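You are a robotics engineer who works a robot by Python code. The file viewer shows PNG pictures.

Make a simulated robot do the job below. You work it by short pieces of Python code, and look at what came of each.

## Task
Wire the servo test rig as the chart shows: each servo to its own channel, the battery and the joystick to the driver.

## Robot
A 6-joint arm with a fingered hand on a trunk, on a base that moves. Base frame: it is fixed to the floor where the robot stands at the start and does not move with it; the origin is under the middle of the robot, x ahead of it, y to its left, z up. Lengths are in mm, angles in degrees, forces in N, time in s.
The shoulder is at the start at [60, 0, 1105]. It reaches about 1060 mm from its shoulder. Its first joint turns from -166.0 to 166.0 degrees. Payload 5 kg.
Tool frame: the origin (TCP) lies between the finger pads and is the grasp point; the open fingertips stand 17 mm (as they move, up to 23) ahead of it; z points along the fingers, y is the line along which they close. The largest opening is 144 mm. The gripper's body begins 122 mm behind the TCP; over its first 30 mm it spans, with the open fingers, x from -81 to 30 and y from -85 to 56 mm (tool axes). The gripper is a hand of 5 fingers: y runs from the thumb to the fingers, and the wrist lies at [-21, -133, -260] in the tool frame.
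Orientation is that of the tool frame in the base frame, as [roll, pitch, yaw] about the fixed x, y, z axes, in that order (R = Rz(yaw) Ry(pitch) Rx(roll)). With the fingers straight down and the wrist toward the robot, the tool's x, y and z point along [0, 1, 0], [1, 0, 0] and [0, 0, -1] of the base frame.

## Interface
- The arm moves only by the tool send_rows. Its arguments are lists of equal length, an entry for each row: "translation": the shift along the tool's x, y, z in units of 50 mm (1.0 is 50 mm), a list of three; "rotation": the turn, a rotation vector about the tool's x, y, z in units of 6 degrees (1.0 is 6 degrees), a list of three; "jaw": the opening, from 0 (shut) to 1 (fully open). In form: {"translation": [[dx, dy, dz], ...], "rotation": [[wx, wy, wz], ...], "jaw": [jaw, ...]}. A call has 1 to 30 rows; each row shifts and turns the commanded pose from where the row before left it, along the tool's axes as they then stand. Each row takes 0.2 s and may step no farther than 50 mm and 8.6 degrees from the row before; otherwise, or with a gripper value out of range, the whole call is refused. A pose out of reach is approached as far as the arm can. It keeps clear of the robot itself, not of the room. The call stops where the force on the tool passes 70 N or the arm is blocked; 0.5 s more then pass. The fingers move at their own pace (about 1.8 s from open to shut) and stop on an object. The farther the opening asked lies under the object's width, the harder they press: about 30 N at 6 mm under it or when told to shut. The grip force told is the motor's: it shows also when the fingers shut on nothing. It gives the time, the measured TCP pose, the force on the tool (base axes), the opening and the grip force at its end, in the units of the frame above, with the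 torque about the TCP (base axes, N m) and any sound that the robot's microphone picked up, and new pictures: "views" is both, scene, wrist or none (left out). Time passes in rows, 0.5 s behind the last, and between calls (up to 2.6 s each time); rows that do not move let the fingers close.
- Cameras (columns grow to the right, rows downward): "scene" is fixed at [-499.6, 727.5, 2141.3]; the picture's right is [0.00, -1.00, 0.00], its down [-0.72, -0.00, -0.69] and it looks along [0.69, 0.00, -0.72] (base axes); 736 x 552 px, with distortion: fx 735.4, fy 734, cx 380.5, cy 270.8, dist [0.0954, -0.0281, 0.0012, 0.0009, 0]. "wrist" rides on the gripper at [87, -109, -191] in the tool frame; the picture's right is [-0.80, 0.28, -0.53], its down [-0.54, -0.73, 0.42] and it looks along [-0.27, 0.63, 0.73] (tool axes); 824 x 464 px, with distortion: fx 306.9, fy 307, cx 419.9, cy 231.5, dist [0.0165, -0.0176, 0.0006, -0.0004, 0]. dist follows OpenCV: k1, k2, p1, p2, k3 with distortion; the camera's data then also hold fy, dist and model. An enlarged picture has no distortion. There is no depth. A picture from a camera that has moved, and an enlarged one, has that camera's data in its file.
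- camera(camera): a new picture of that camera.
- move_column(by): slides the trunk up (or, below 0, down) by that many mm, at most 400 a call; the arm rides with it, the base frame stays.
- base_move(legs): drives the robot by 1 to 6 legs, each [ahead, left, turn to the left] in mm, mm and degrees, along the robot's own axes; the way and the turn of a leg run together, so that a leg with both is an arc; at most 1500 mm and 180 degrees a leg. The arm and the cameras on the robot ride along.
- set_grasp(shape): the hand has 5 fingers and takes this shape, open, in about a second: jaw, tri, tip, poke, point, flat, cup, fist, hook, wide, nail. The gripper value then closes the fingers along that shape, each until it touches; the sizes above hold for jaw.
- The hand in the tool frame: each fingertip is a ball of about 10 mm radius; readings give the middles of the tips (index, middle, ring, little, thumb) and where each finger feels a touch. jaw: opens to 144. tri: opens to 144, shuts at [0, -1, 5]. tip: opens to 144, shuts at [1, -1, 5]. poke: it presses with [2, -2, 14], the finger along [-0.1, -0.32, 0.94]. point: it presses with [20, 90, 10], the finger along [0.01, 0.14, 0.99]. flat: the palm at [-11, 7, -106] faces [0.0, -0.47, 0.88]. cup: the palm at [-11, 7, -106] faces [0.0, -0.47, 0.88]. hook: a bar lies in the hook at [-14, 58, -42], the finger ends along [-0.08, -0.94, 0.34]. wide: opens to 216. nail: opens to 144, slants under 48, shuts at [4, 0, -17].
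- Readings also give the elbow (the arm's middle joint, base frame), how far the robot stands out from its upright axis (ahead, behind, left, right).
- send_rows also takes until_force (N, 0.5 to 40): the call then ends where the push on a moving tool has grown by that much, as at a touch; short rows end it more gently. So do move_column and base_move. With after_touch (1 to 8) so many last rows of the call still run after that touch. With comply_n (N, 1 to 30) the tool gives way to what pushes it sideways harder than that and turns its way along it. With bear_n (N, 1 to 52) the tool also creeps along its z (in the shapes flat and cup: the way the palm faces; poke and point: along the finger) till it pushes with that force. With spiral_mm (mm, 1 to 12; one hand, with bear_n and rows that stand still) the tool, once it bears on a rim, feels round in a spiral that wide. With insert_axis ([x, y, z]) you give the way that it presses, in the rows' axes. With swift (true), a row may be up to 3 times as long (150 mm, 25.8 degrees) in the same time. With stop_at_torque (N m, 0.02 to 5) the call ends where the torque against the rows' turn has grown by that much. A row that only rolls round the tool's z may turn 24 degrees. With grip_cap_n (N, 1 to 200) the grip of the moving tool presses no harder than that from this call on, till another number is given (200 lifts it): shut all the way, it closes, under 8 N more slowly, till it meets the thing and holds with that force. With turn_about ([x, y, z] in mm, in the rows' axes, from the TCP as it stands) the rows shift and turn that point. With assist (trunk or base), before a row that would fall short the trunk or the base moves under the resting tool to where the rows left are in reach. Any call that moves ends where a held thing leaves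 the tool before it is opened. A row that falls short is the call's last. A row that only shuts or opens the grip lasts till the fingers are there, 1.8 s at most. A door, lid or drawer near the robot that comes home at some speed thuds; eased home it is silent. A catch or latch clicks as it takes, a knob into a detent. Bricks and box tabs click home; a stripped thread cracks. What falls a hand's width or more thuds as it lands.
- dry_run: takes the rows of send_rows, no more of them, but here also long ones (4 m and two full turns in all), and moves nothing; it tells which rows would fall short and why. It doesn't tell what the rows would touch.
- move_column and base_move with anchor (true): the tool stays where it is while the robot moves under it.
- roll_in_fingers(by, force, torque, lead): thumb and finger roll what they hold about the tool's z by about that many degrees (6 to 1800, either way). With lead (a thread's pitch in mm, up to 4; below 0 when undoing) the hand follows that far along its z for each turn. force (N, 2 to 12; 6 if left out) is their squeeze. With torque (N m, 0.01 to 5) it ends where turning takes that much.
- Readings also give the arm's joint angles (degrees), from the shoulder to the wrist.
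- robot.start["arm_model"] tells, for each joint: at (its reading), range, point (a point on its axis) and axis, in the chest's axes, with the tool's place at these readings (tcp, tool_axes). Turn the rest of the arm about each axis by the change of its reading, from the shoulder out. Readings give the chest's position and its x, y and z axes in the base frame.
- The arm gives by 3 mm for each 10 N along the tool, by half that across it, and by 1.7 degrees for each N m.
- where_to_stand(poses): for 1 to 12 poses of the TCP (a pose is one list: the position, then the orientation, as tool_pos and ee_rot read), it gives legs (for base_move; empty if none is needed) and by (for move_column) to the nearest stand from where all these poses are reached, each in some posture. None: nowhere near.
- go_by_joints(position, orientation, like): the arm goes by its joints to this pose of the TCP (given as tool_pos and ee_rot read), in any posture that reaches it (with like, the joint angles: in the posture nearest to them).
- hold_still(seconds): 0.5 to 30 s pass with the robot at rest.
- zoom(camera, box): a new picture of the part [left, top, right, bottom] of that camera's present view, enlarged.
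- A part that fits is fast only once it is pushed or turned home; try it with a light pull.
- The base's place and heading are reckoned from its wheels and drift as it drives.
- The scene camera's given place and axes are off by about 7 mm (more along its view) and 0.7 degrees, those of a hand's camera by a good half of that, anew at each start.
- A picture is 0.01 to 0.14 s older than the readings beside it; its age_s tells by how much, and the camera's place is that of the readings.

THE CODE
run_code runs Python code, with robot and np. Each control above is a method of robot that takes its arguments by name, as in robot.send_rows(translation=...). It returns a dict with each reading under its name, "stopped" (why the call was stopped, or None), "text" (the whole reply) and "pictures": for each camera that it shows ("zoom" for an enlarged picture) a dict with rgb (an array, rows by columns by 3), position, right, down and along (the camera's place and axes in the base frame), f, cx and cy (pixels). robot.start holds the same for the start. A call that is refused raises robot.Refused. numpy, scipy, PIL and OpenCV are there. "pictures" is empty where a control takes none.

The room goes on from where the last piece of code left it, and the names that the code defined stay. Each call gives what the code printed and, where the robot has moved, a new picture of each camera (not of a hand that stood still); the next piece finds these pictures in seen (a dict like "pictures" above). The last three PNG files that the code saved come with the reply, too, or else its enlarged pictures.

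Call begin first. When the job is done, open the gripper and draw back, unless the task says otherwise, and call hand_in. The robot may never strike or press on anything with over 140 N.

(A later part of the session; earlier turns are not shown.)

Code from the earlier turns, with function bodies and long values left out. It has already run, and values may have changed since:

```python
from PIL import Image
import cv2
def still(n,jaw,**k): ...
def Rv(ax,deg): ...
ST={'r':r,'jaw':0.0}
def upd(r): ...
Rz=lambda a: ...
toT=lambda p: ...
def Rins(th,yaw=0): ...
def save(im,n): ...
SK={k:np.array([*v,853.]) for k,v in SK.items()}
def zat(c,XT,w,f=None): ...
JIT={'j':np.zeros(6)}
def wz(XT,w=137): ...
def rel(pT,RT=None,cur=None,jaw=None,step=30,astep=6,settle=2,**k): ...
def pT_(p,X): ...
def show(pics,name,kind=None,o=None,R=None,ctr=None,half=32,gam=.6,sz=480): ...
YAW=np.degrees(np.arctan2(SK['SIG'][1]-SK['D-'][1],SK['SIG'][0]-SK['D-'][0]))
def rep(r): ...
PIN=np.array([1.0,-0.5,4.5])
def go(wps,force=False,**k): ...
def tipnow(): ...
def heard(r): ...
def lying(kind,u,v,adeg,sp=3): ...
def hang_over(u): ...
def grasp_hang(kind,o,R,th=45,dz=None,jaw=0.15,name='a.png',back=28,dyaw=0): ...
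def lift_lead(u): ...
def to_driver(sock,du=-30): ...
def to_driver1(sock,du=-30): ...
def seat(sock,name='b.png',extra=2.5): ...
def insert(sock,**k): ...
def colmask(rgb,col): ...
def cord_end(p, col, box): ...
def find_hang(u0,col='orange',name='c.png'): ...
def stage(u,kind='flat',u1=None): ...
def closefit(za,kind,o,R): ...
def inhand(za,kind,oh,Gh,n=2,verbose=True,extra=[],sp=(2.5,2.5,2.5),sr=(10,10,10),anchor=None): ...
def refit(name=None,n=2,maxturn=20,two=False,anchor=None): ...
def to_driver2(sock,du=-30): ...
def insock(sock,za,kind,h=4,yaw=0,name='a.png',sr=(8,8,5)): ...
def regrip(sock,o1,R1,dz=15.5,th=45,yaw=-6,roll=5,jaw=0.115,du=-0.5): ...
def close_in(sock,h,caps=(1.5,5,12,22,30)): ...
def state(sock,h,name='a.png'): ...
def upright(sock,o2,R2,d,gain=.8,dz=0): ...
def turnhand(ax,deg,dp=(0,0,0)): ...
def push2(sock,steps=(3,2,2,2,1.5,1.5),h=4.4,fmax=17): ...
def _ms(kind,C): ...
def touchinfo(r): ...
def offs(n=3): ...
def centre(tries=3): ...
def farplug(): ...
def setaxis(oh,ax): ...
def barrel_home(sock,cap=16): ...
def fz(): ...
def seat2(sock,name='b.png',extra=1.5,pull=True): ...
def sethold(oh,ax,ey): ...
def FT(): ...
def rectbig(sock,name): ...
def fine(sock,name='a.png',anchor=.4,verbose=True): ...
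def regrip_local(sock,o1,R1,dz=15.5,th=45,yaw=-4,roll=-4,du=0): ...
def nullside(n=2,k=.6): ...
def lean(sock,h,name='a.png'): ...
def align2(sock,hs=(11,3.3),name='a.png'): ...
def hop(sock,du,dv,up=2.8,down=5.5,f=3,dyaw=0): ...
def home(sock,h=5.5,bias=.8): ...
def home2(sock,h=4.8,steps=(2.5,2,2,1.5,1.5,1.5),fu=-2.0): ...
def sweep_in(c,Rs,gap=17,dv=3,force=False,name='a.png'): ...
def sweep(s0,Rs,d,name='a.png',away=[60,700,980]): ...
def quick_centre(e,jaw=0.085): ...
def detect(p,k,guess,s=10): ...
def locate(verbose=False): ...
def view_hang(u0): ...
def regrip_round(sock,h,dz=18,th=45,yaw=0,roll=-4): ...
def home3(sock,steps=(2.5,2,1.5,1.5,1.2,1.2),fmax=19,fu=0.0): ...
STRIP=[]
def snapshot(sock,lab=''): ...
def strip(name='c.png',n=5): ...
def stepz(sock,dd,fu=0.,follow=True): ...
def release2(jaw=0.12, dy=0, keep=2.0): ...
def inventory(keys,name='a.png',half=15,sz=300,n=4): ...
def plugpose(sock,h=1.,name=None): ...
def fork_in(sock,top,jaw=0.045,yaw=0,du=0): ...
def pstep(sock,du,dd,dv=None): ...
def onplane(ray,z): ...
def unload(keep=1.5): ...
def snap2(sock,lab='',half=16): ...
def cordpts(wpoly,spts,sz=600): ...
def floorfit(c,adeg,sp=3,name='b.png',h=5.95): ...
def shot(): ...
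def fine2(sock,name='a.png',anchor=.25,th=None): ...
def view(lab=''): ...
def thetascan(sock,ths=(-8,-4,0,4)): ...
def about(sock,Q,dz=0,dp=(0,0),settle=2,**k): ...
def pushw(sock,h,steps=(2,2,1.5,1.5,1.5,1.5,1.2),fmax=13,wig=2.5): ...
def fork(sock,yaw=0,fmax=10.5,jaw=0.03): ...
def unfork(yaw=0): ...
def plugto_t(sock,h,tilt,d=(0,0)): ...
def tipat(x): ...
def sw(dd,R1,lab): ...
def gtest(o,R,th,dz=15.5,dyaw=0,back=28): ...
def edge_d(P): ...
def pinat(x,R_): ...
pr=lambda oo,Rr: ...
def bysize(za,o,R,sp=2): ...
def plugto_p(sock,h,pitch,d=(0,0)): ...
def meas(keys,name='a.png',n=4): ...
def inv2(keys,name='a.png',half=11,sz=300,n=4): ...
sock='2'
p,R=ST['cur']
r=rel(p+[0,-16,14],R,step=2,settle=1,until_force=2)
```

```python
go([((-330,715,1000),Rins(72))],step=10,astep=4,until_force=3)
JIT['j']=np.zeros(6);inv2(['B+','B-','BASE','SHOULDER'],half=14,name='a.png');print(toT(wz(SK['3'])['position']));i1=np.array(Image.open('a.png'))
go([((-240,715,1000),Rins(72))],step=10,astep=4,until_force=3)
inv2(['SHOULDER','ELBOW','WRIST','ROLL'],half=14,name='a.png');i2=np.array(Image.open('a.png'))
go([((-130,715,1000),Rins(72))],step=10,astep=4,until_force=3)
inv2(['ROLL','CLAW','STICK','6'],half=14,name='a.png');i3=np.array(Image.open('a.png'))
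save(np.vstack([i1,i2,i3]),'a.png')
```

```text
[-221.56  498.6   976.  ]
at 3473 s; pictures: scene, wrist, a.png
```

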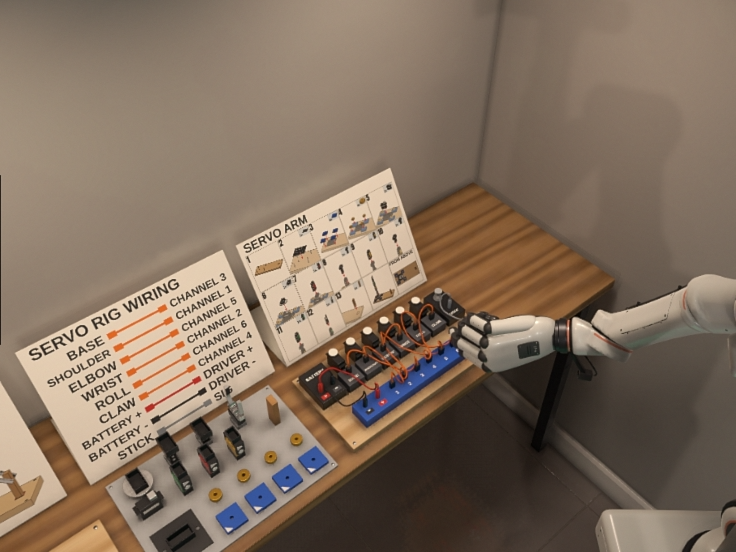

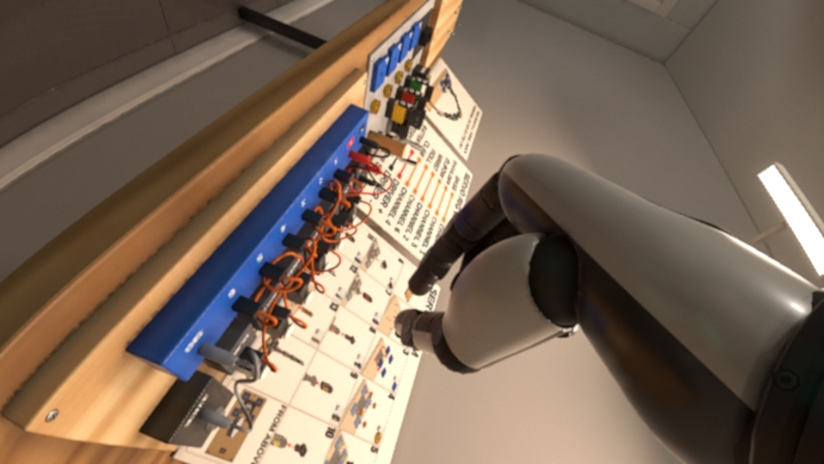

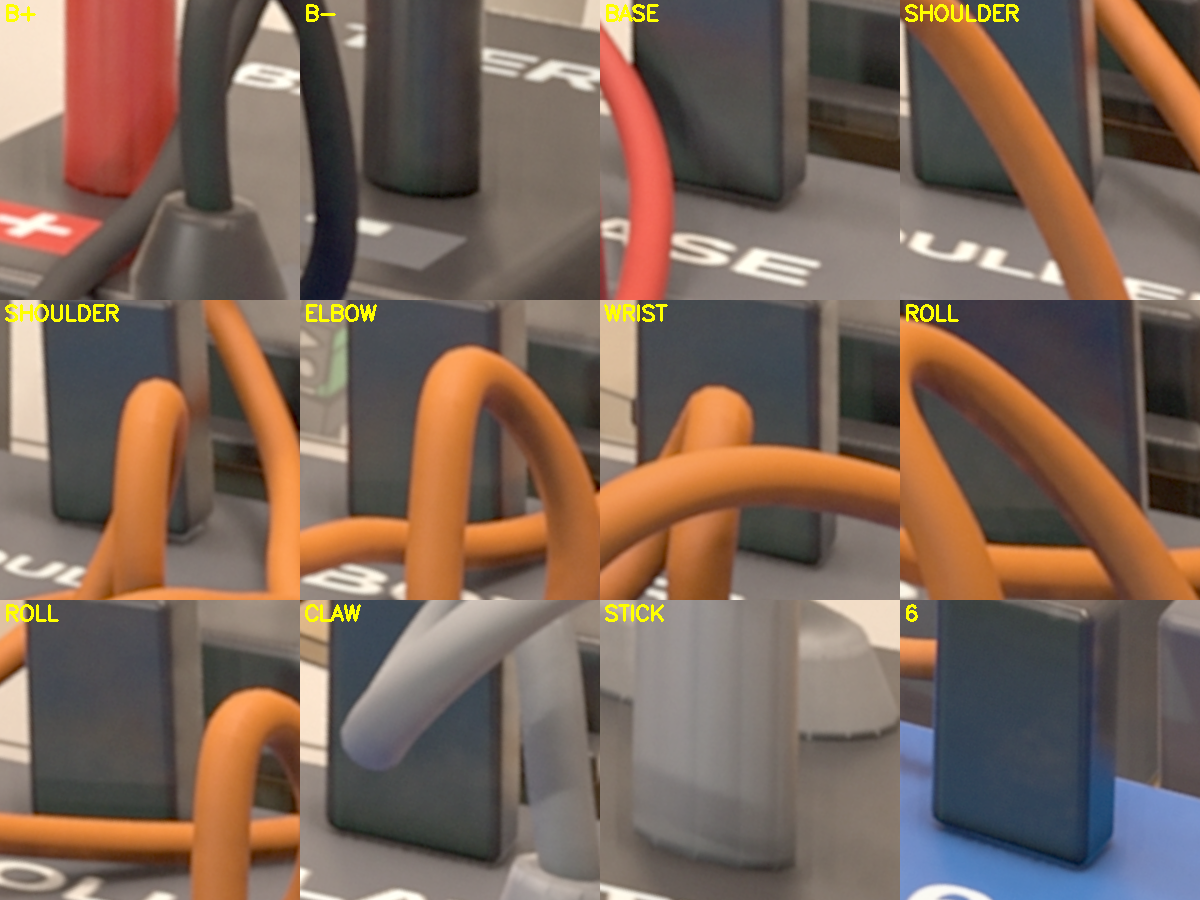

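```python
def fork_in(sock,du0=0):
    Rg=Rz(YAW)@Rv([0,1,0],4)@Rins(45)
    top=SK[sock]+[du0,0,19.7];t=top+[0,0,13.5]-Rg@PIN
    go([(t+[0,-50,75],Rg),(t+[0,-28,28],Rg)],jaw=0.1,step=9,astep=3,until_force=3);locate()
    go([(t+[0,-14,10],Rg)],step=6,until_force=3);locate()
    r=rel(t+[0,0,2],Rg,step=3,settle=1,until_force=2.5);print(FT());STRIP.clear();snap2(sock,'over',half=30)
    if r['stopped']: raise RuntimeError('touched')
    r=rel(t,Rg,jaw=0.03,settle=4,grip_cap_n=8);p,R=locate();print('w',r['width'],r['gripper_force'],r.get('touch'),'left over',t-p);snap2(sock,'shut',half=30)
    r=rel(p+[t[0]-p[0],t[1]-p[1],-8],Rg,step=.7,settle=2,until_force=2.5);p,R=locate();print(FT(),r.get('touch'),p+R@PIN-SK[sock]);snap2(sock,'touch',half=30)
    strip('a.png',3)
sock='SHOULDER';go([((-230,720,1000),Rins(50))],step=12,astep=4);fork_in(sock,-0.6)
```

```text
[ 0.35  0.75 -0.4 ]
w 2.7 0.2 None left over [-0.29 -0.55  0.01]
[0.04 0.2  1.87] [[6.0, 5.9, 9.8], None, None, None, [4.4, -6.1, 8.8]] [-0.54 -1.02 26.23]
at 3490 s; pictures: scene, wrist, c.png, a.png
```

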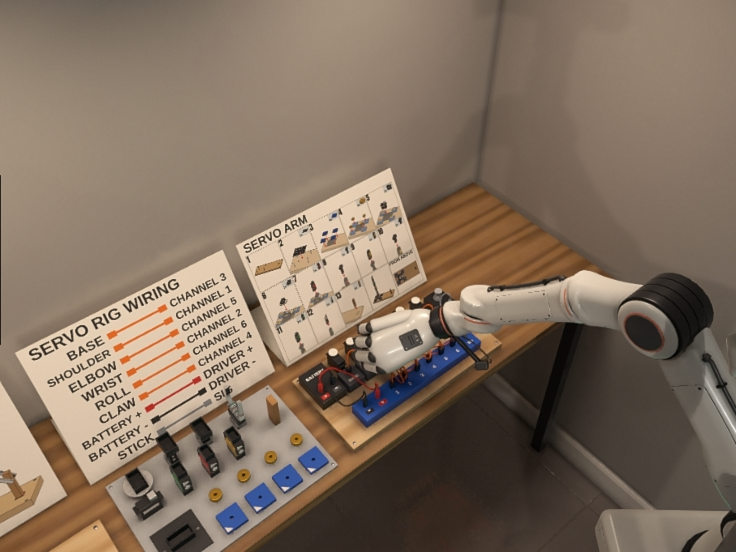

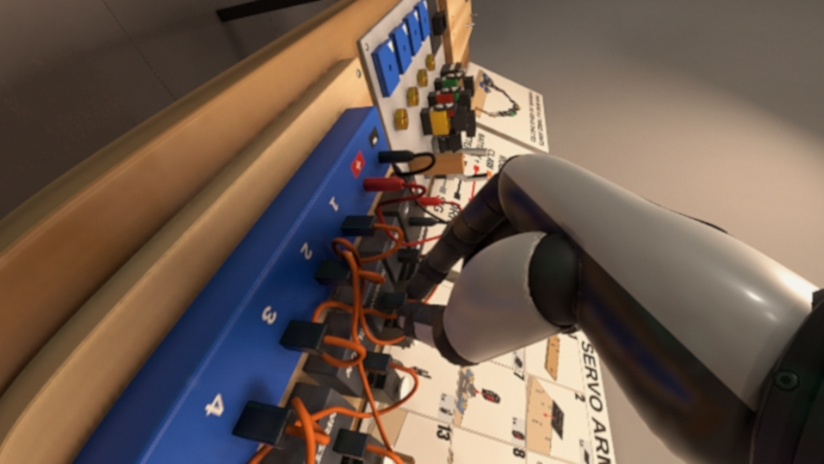

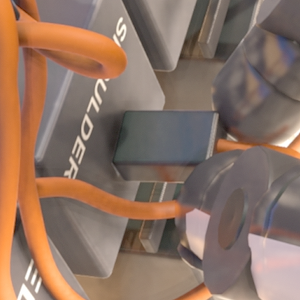

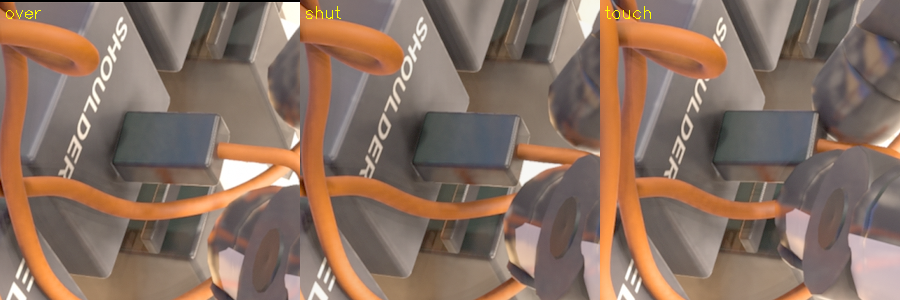

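```python
STRIP.clear()
for du in (.6,.5,.3,.1,0,0):
    o1,R1,top=pstep(sock,du,1.5 if FT()[2]<7 else 1.1,dv=.15+float(np.clip(FT()[1]*.3,-.5,.5)))
    if FT()[2]>9.8 or abs(FT()[0])>4: break
strip('b.png',6)
```

```text
F [ 0.25 -0.34  4.23] PIN [-0.79 -1.57 26.04] w 2.2 1.5 idx [1.1, 11.8, 6.1] th [-1.9, -12.2, 3.2] []
SHOULDER score 0.83 shoulder [-0.15 -0.32  0.84] top [-1.48 -0.84 20.29] lean right -3.9
F [-0.61 -0.38  6.57] PIN [-0.53 -0.73 25.75] w 0.0 0.1 idx [1.2, 12.1, 6.9] th [-1.9, -12.2, 3.2] []
SHOULDER score 0.83 shoulder [-0.06  0.21  0.64] top [-1.64  0.55 20.07] lean right -4.7
F [-1.09 -0.33  7.81] PIN [ 0.25 -0.84 25.36] w 0.0 0.4 idx [1.2, 12.1, 6.9] th [-1.9, -12.2, 3.2] []
SHOULDER score 0.83 shoulder [ 0.18 -0.3   0.86] top [ 0.12 -0.63 20.36] lean right -0.2
F [-0.84 -0.88  8.34] PIN [-0.04 -1.05 25.19] w 0.0 1.2 idx [1.2, 12.1, 6.9] th [-2.2, -12.4, 4.1] []
SHOULDER score 0.82 shoulder [-0.12  0.1   0.64] top [-0.88  0.16 20.13] lean right -2.2
F [ 0.2  -0.62 10.63] PIN [-0.33 -0.79 24.65] w 0.0 0.8 idx [1.2, 12.1, 6.9] th [-2.2, -12.4, 4.1] []
SHOULDER score 0.82 shoulder [-0.07 -0.12  0.94] top [ 0.48 -1.6  20.38] lean right 1.6
at 3497 s; pictures: scene, wrist, a.png, c.png, b.png
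```

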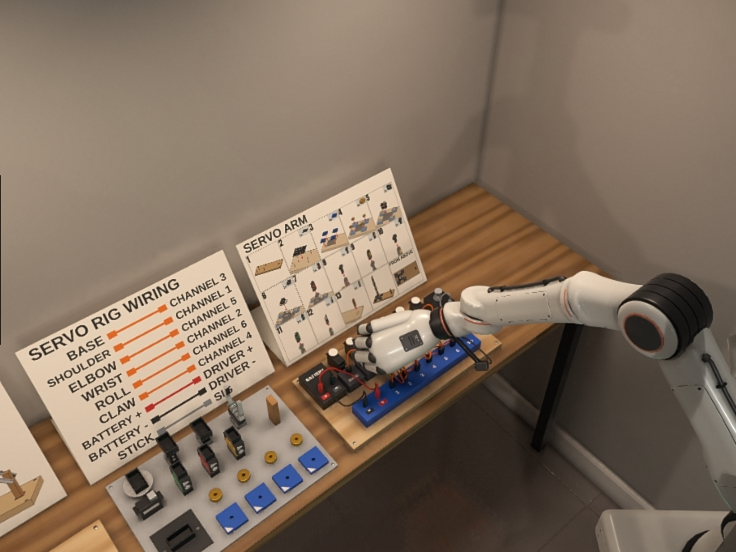

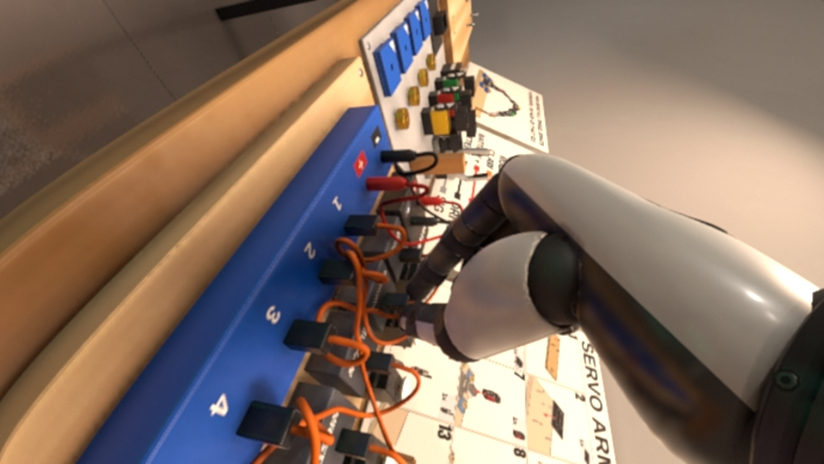

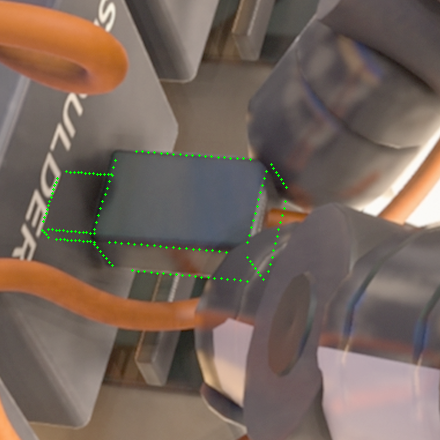

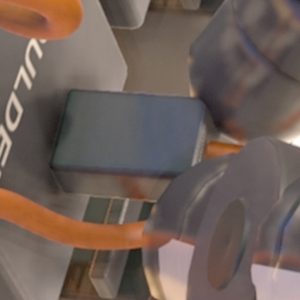

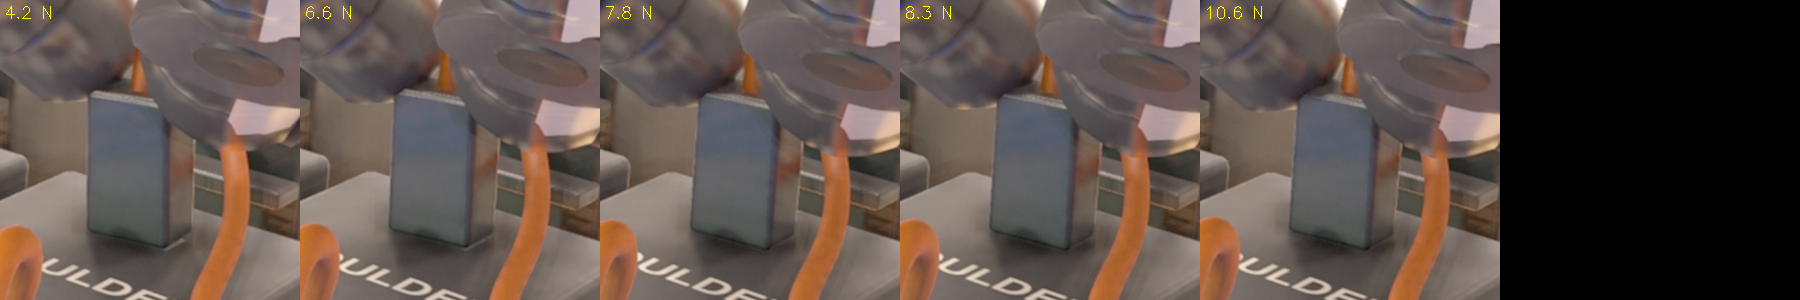

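```python
STRIP.clear()
for du,dv,dd in ((.6,.5,1.0),(-.9,0,.8),(.8,-.3,.6),(-.5,.3,.5)):
    o1,R1,top=pstep(sock,du,dd if FT()[2]<13.5 else 0,dv=dv)
    if FT()[2]>15 or abs(FT()[0])>4: break
strip('b.png',4)
```

```text
F [ 0.4  -1.42 10.95] PIN [ 0.21 -0.35 22.55] w 0.0 0.2 idx [0.9, 12.8, 7.3] th [-3.3, -13.0, 3.5] []
SHOULDER score 0.83 shoulder [0.05 0.17 0.72] top [ 1.32 -0.47 20.17] lean right 3.7
F [ 1.21 -1.63 10.18] PIN [-0.25 -0.66 22.29] w 0.0 0.5 idx [0.9, 12.8, 7.3] th [-3.7, -13.1, 3.9] []
SHOULDER score 0.82 shoulder [-0.1   0.51  0.72] top [ 0.56 -0.26 20.2 ] lean right 1.9
F [ 0.59 -1.85 10.17] PIN [ 0.12 -0.53 22.22] w 0.0 1.1 idx [0.9, 12.8, 7.3] th [-3.7, -13.1, 3.9] []
SHOULDER score 0.83 shoulder [0.04 0.58 0.53] top [ 0.55  0.09 20.01] lean right 1.5
F [ 0.82 -1.58 10.98] PIN [ 0.09 -0.79 21.6 ] w 0.0 0.5 idx [0.9, 12.8, 7.3] th [-3.7, -13.1, 3.9] []
SHOULDER score 0.81 shoulder [0.15 0.46 0.77] top [ 0.8  -0.49 20.23] lean right 1.9
at 3502 s; pictures: scene, wrist, a.png, c.png, b.png
```

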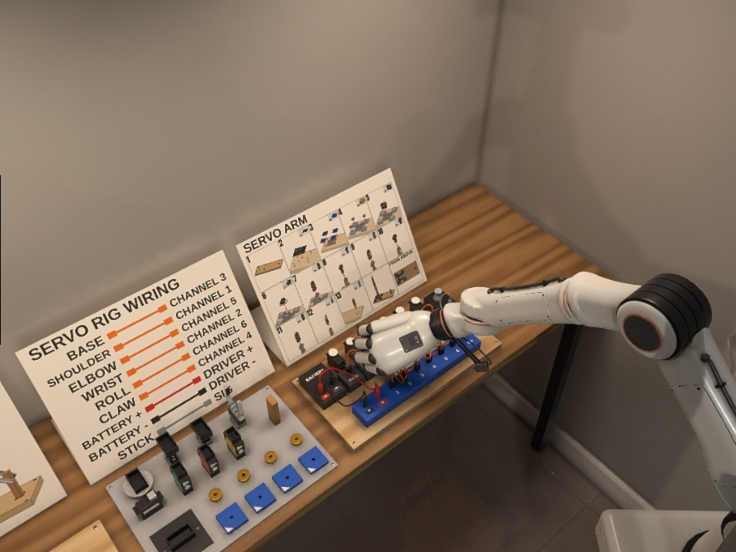

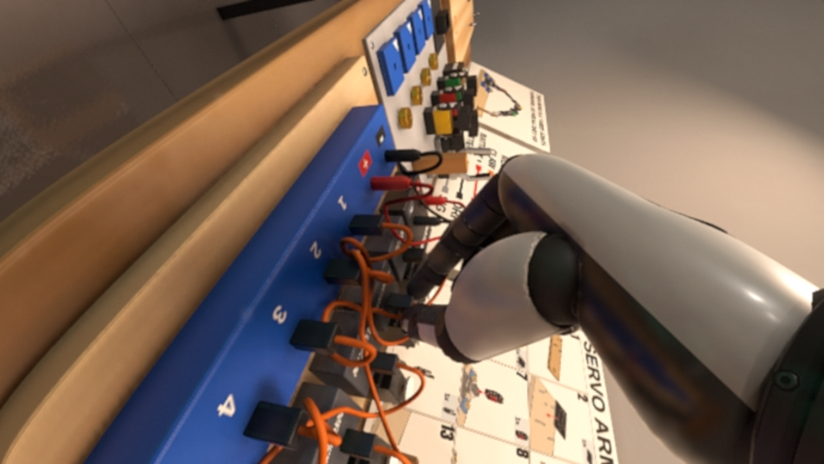

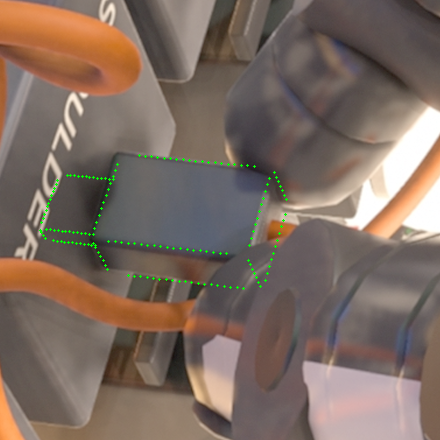

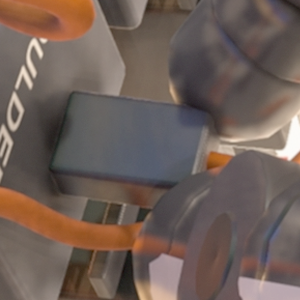

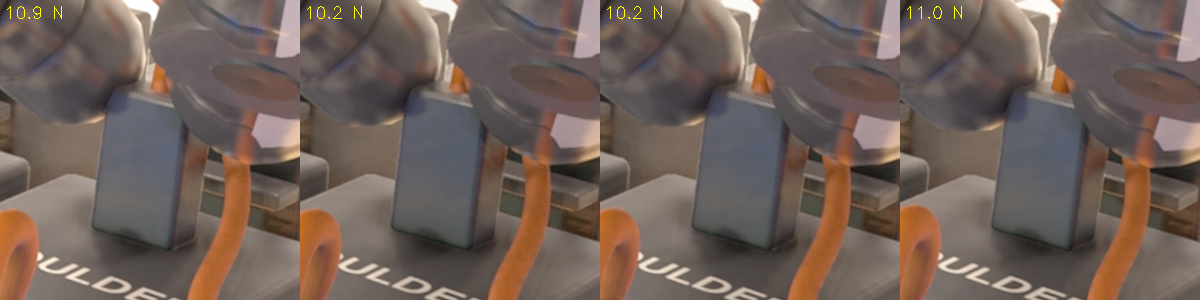

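```python
unload(1.5);p,R=ST['cur'];rel(p,R,jaw=0.085,settle=5);rep(ST['r'])
Rg=Rz(YAW)@Rv([0,1,0],2)@Rins(45);tgt=SK[sock]+[0,0.2,16.2]
p,R=locate();rel(tgt-Rg@PIN,Rg,step=1.5,astep=2,settle=3,until_force=2.5)
p,R=locate();print(p+R@PIN-SK[sock]);rel(tgt-Rg@PIN,Rg,step=1,astep=2,settle=2,until_force=2.5)
ST['jaw']=0
for cap in (3,12,28):
    r=upd(still(3,0,grip_cap_n=cap));print(cap,FT(),r['width'],r.get('touch'))
a,h,d=lean(sock,.7);STRIP.clear();snap2(sock,'0',half=16)
for ang,dz in ((2,2),(-4,2),(4,1.8),(-4,1.5),(4,1.3),(-4,1.1),(2,.8)):
    F=FT();r=about(sock,Rz(ang),dz=dz if F[2]<14.5 else 0.1,dp=(float(np.clip(.12*a+.1*F[0],-.5,.5)),float(np.clip(F[1]*.35,-.6,.6))),settle=3,until_force=8)
    a,h,d=lean(sock,.5);snap2(sock,'%.1f'%FT()[2],half=16)
    if FT()[2]>15.5 or d[2]>-11.5: break
strip('b.png',4)
```

```text
unloaded [-0.5  -0.38  2.35]
{'contact_force': [0.4, 0.3, 0.4], 'touch': None, 'width': 10.7, 'gripper_force': 0.1} [] None
[-0.48  1.04 16.81]
3 [-0.6  -0.37  0.75] 0.5 [[0.6, 5.9, 7.5], None, None, None, [0.4, -6.1, 4.6]]
12 [-0.77 -0.08  0.94] 1.5 [[0.6, 5.9, 6.9], None, None, None, [0.4, -6.1, 4.9]]
28 [-1.04  0.35  0.73] 0.9 [[1.6, 5.5, 6.1], None, None, None, [0.2, -5.3, 5.0]]
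lean -4.2 (tip to the right +) h 0.2 s 0.90 pinch [ -0.42   0.34 -15.84] F [-1.04  0.35  0.73] idx [1.0, 13.0, 7.1] th [-1.4, -13.3, 5.5] []
lean -1.8 (tip to the right +) h 0.3 s 0.90 pinch [ -0.48   0.34 -15.23] F [ 0.43 -0.09  4.57] idx [1.0, 13.0, 7.1] th [-1.4, -13.3, 5.5] []
lean 0.6 (tip to the right +) h 0.5 s 0.91 pinch [ -0.24   0.05 -14.5 ] F [-0.12  0.5   6.88] idx [1.0, 13.0, 7.1] th [-1.8, -13.4, 5.3] []
lean -0.1 (tip to the right +) h 0.6 s 0.92 pinch [ -0.57   0.45 -14.24] F [ 2.26 -0.59  8.7 ] idx [1.0, 13.0, 7.1] th [-1.8, -13.4, 5.3] []
lean 1.6 (tip to the right +) h 0.6 s 0.91 pinch [ -0.36   0.48 -13.62] F [-0.06 -1.22 10.54] idx [1.0, 13.0, 7.1] th [-2.8, -13.1, 3.5] []
lean 1.2 (tip to the right +) h 0.4 s 0.92 pinch [  0.02   0.37 -13.64] F [ 0.02  0.45 11.81] idx [1.0, 13.0, 7.1] th [-2.8, -13.1, 3.5] []
lean 3.1 (tip to the right +) h 0.6 s 0.92 pinch [ -0.1    0.29 -13.03] F [-0.82 -1.08 13.92] idx [1.0, 13.0, 7.1] th [-2.9, -13.3, 3.9] []
lean 1.9 (tip to the right +) h 0.5 s 0.92 pinch [ -0.06   0.16 -12.8 ] F [-2.13 -0.71 14.19] idx [1.0, 13.0, 7.1] th [-2.9, -13.3, 3.9] []
at 3525 s; pictures: scene, wrist, a.png, c.png, b.png
```

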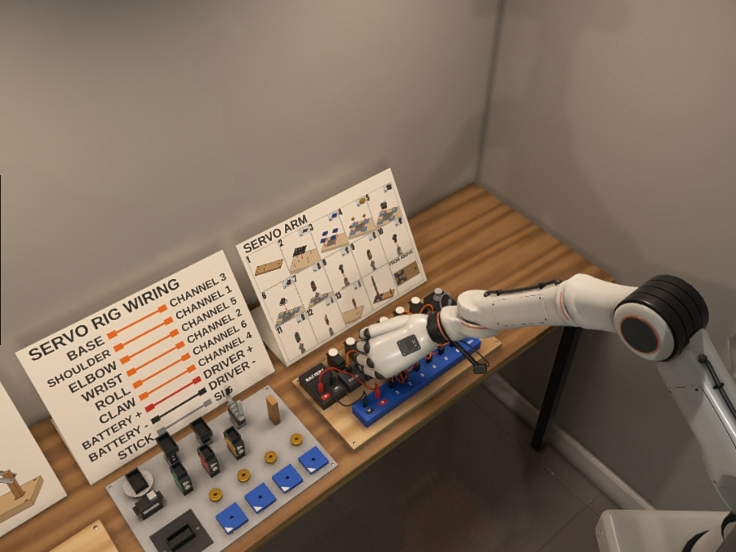

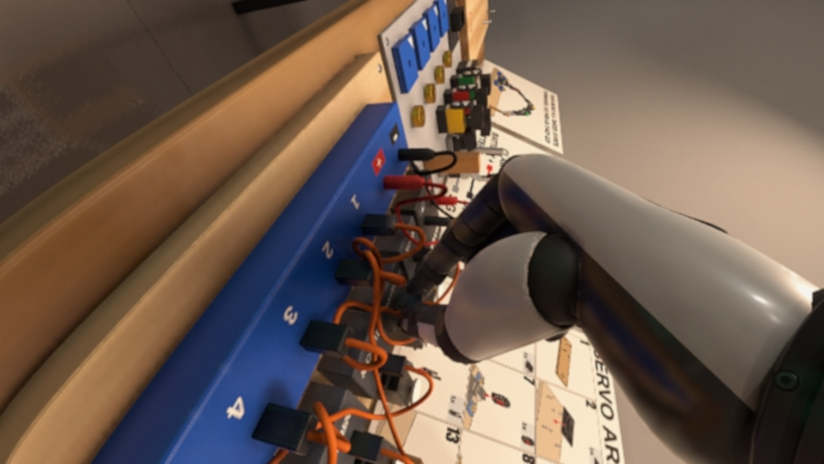

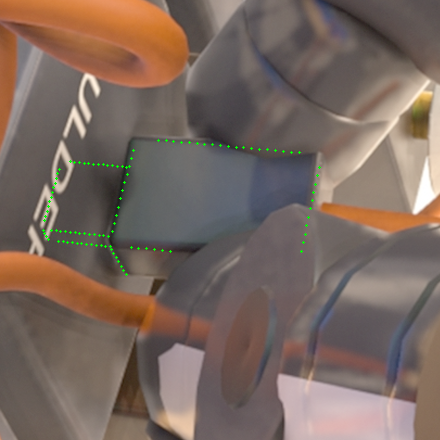

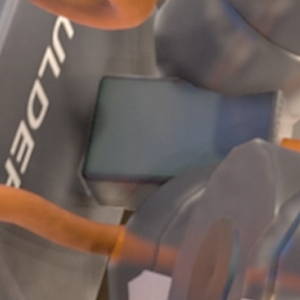

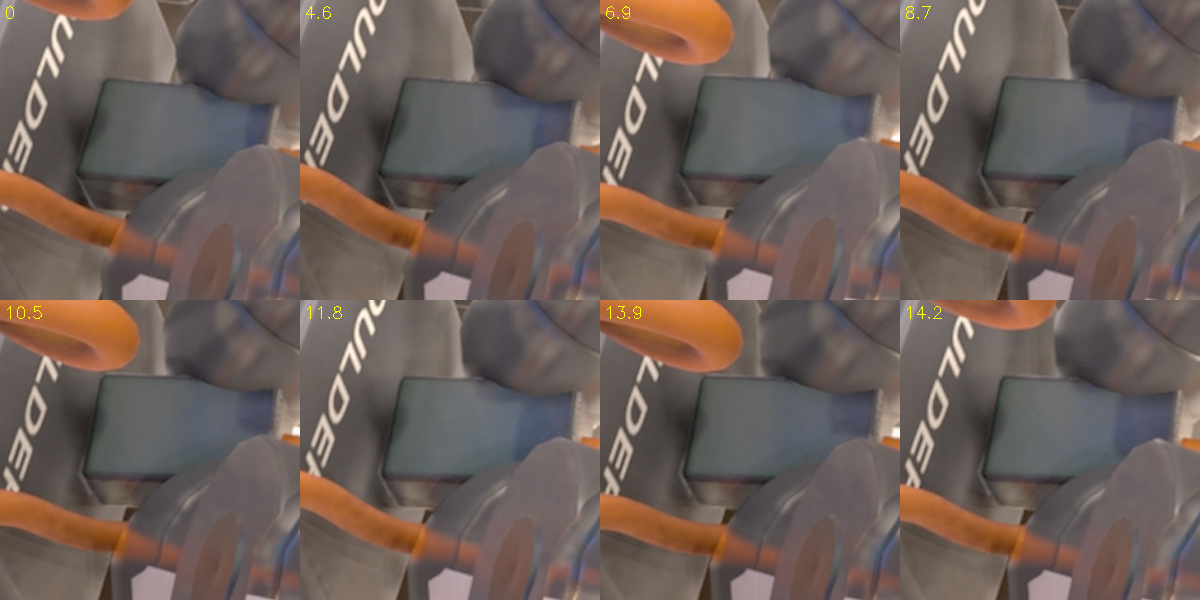

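```python
unload(3.0);a,h,d=lean(sock,.5)
if abs(a)>1: 
    r=about(sock,Rv([0,1,0],float(np.clip(a*.7,-2.5,2.5))),dz=.2,settle=3,until_force=6);a,h,d=lean(sock,.5)
release2(jaw=0.11)
go([((-262,760,985),Rins(45))],step=10,until_force=3)
inv2(['BASE','SHOULDER','ELBOW','WRIST','1','2','3','4'],half=16)
```

```text
unloaded [-0.36  1.14  2.87]
lean 4.0 (tip to the right +) h 0.5 s 0.91 pinch [  0.65  -0.16 -14.08] F [-0.36  1.14  2.87] idx [1.0, 13.0, 7.1] th [-3.5, -12.7, 4.3] []
lean 2.8 (tip to the right +) h 0.6 s 0.92 pinch [  0.64  -0.13 -14.01] F [0.01 0.5  2.77] idx [1.7, 13.3, 7.0] th [-3.5, -12.7, 4.3] []
before opening [0.01 0.5  2.77]
{'contact_force': [-0.2, -0.6, 1.0], 'touch': None, 'width': 19.0, 'gripper_force': 0.0} [] None
at 3542 s; pictures: scene, wrist, a.png
```

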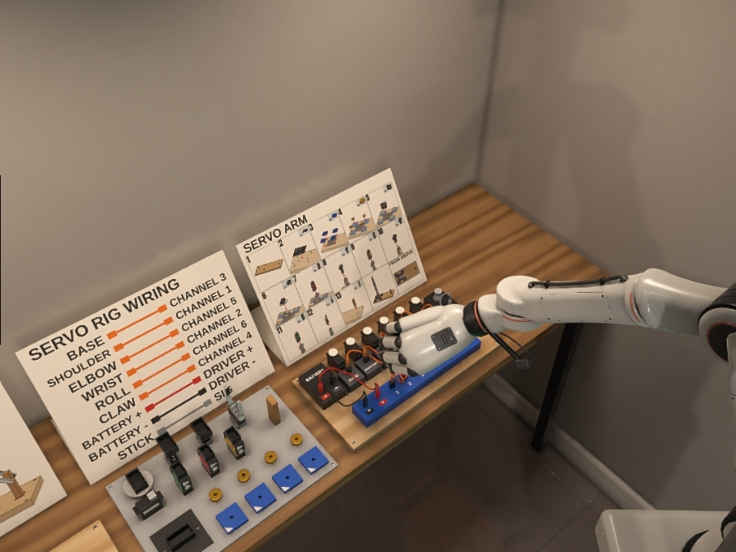

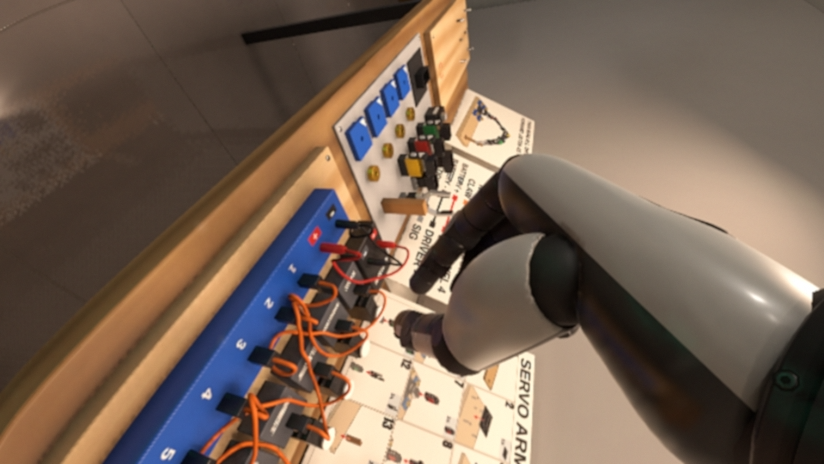

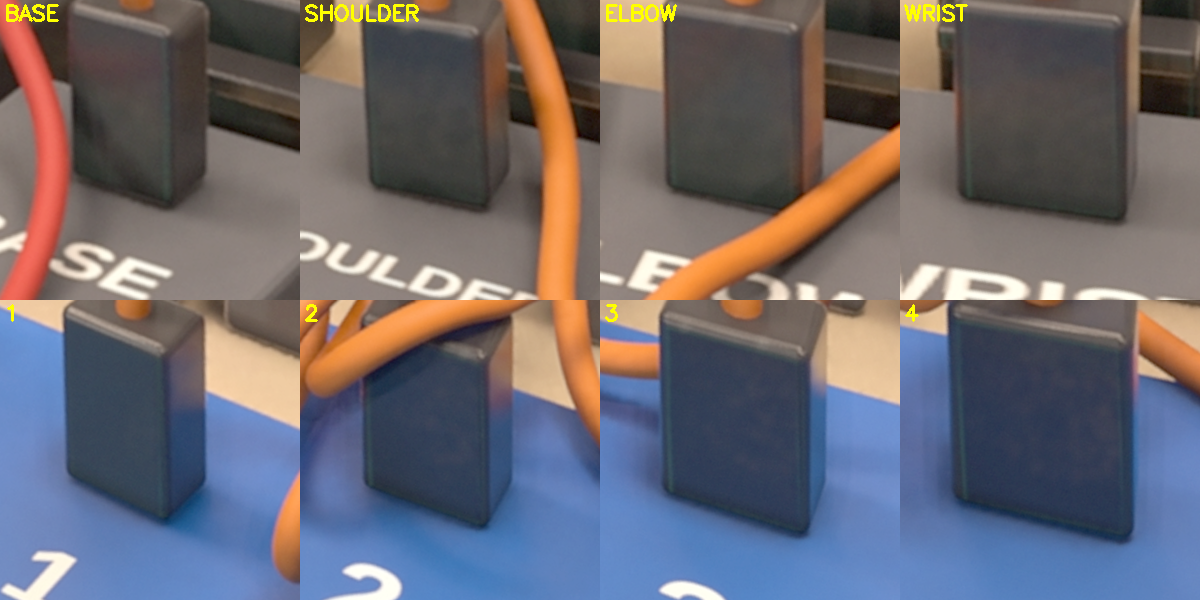

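```python
go([((-200,720,1040),Rins(35)),((-120,760,1090),Rins(10))],step=15,astep=4)
JIT['j']=np.zeros(6)
cc=np.array([-200,808,880.])
z=wz(cc,420);a_=pT_(z,cc+[10,0,0])[0]-pT_(z,cc)[0];ang=np.degrees(np.arctan2(a_[1],a_[0]))
ims=[]
for uu in (-300,-130):
    c2=np.array([uu,808,880.]);z=wz(c2,300)
    show([z],'c.png',ctr=c2,half=120,sz=1000);im=np.array(Image.open('c.png'))
    a_=pT_(z,c2+[10,0,0])[0]-pT_(z,c2)[0];ang=np.degrees(np.arctan2(a_[1],a_[0]))
    im=cv2.warpAffine(im,cv2.getRotationMatrix2D((500,500),ang,1),(1000,1000),flags=cv2.INTER_CUBIC)[180:820,100:900];ims.append(im)
save(np.hstack(ims),'a.png')
go([((-20,640,1060),Rins(20))],step=20,astep=4)
cc=np.array([-205,808,880.]);show([zat('scene',cc,215)],'b.png',ctr=cc,half=215,sz=1300)
r=robot.zoom(camera='scene',box=[10,240,290,450]);save(r['pictures']['zoom']['rgb'],'c.png')
```

```text
at 3547 s; pictures: scene, wrist, a.png, b.png, c.png
```

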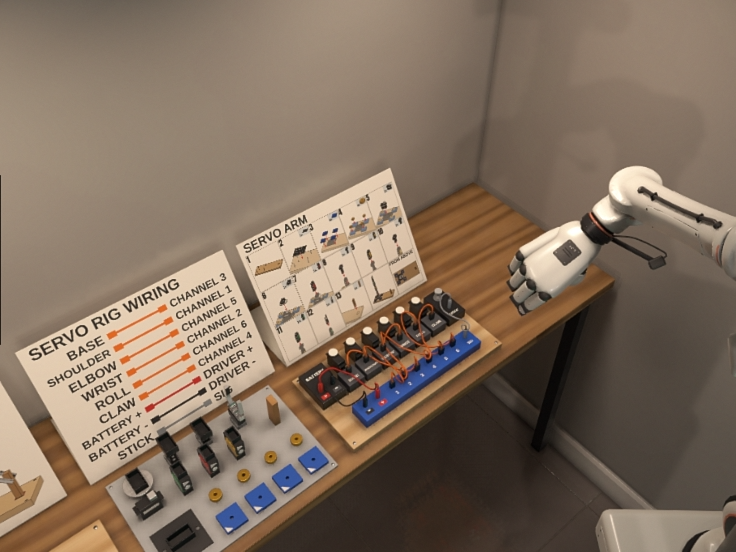

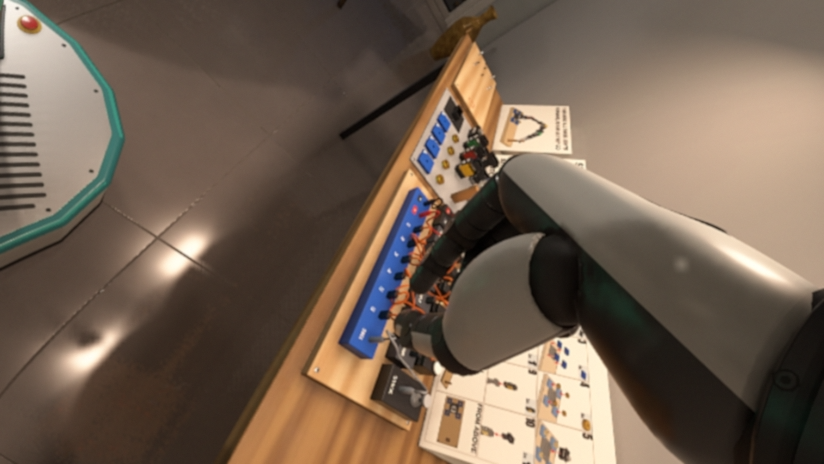

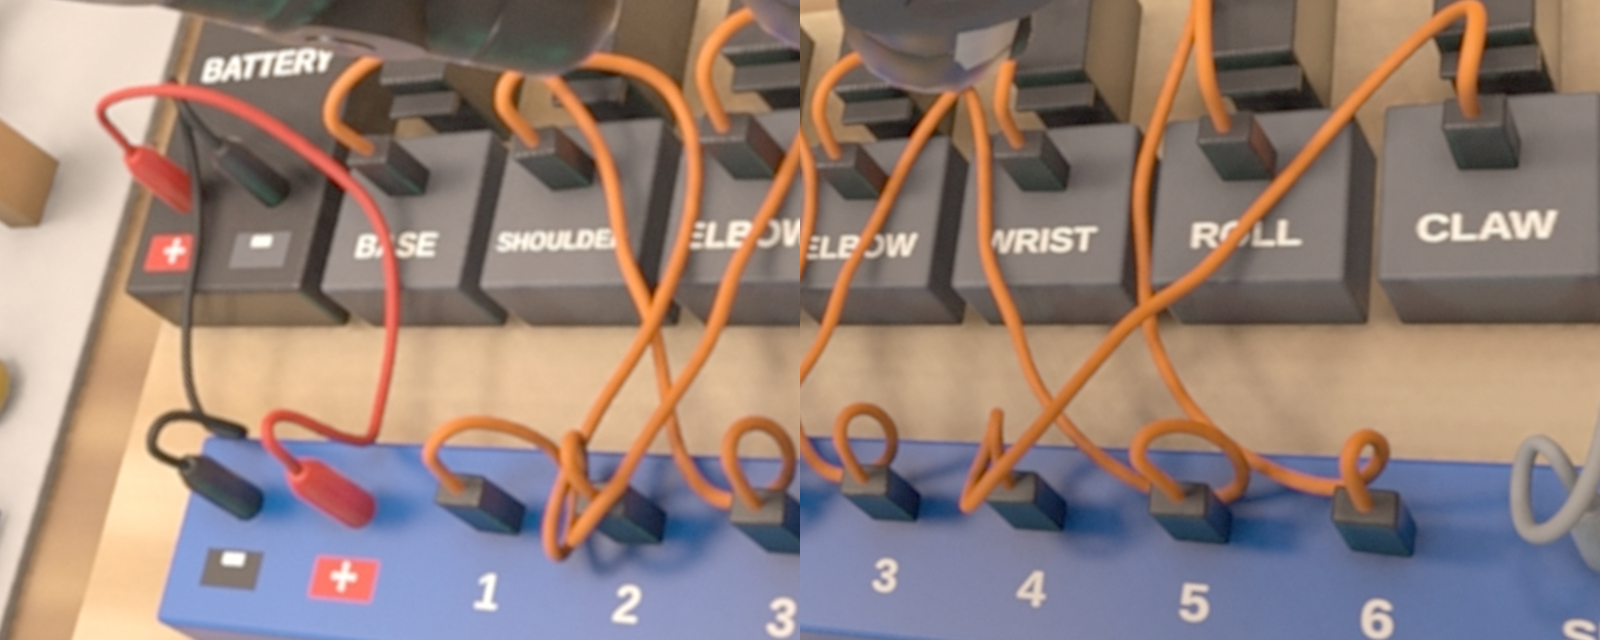

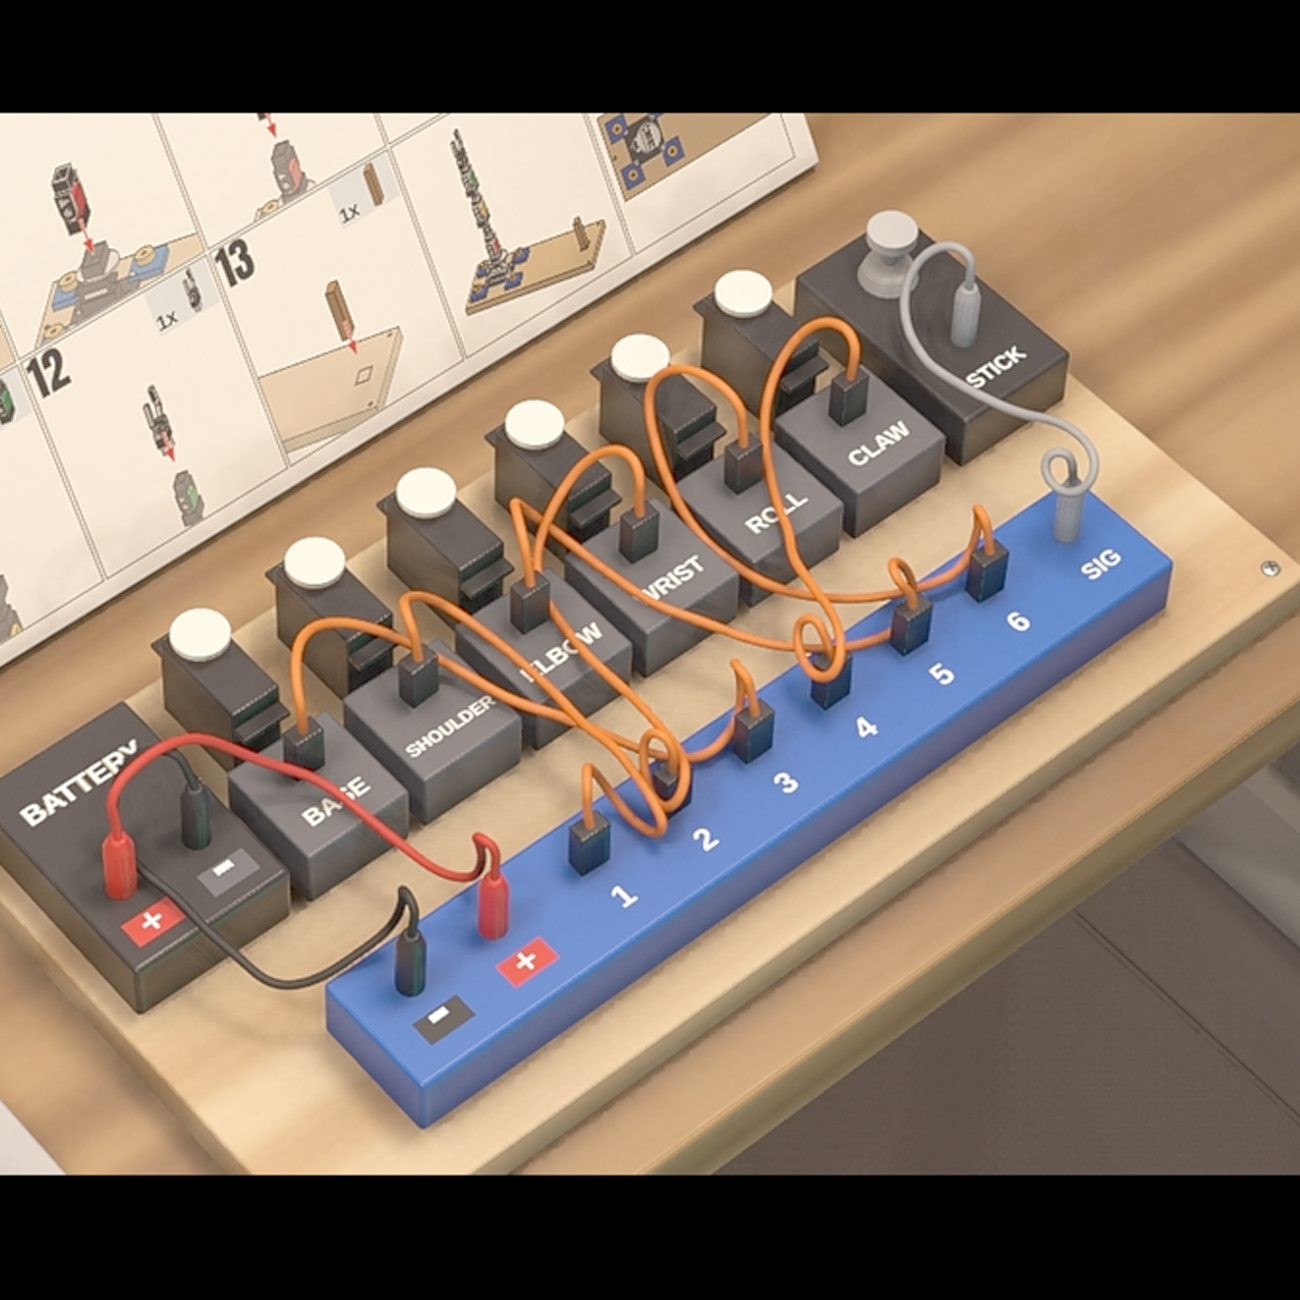

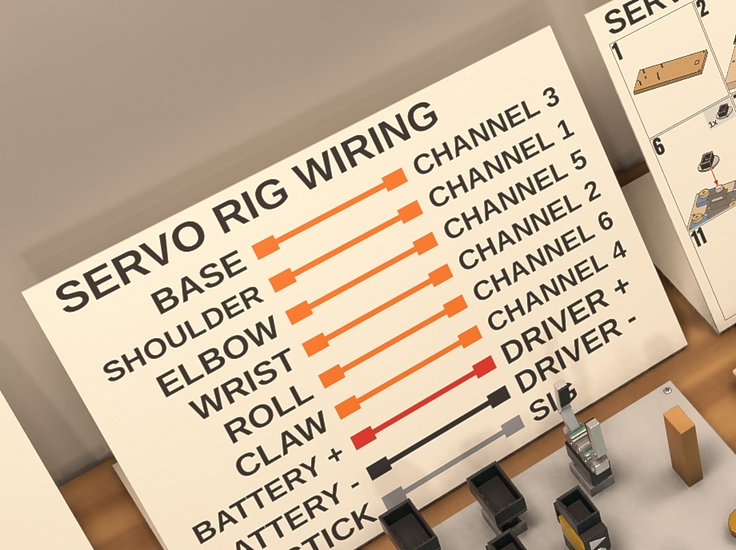

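```python
go([((-20,560,1080),Rins(20))],step=20,astep=4)
ST['jaw']=1.0;upd(still(10,1.0))
r=upd(robot.hold_still(seconds=8));print(r['width'],r.get('touch'),FT(),heard(r))
cc=np.array([-205,808,880.]);show([zat('scene',cc,215)],'b.png',ctr=cc,half=215,sz=1000)
```

```text
136.7 None [ 0.02 -0.05 -0.1 ] []
at 3565 s; pictures: scene, wrist, b.png
```

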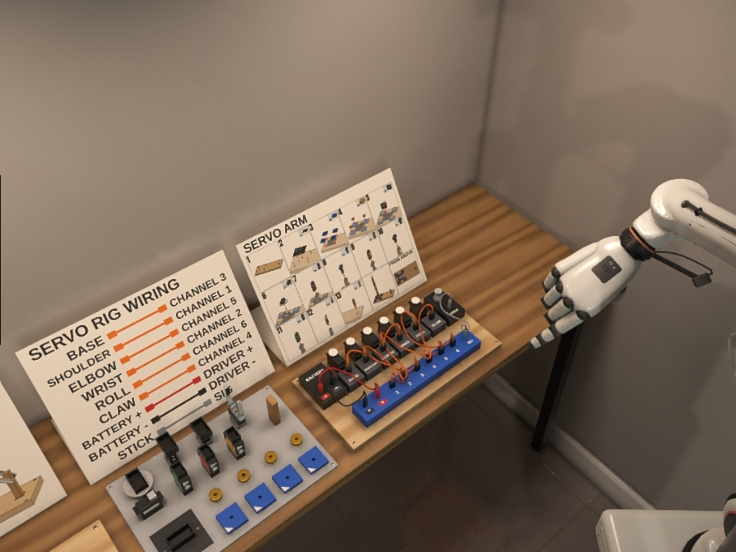

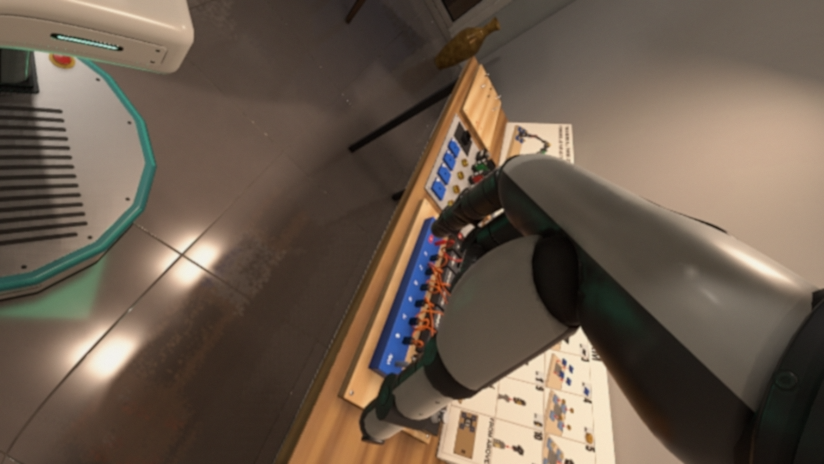

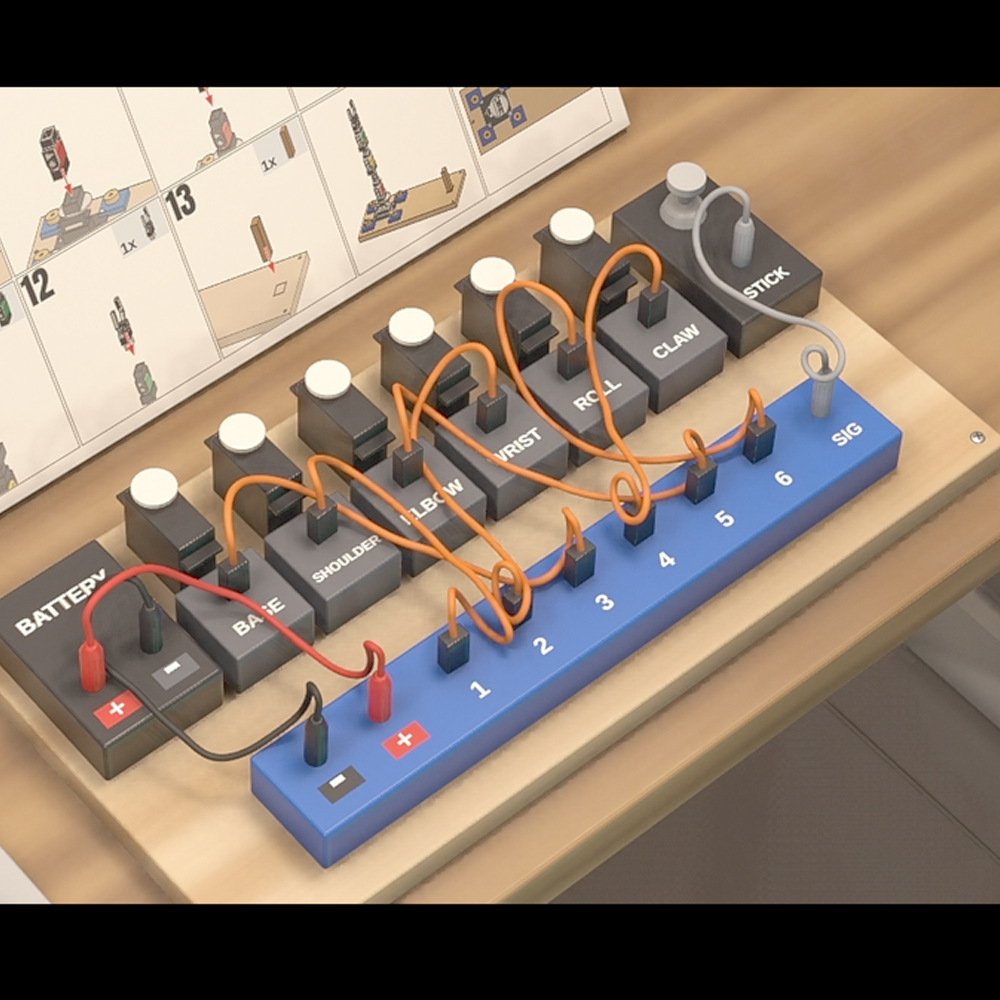

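Request:
hand_in()

```text
Handed in.
```

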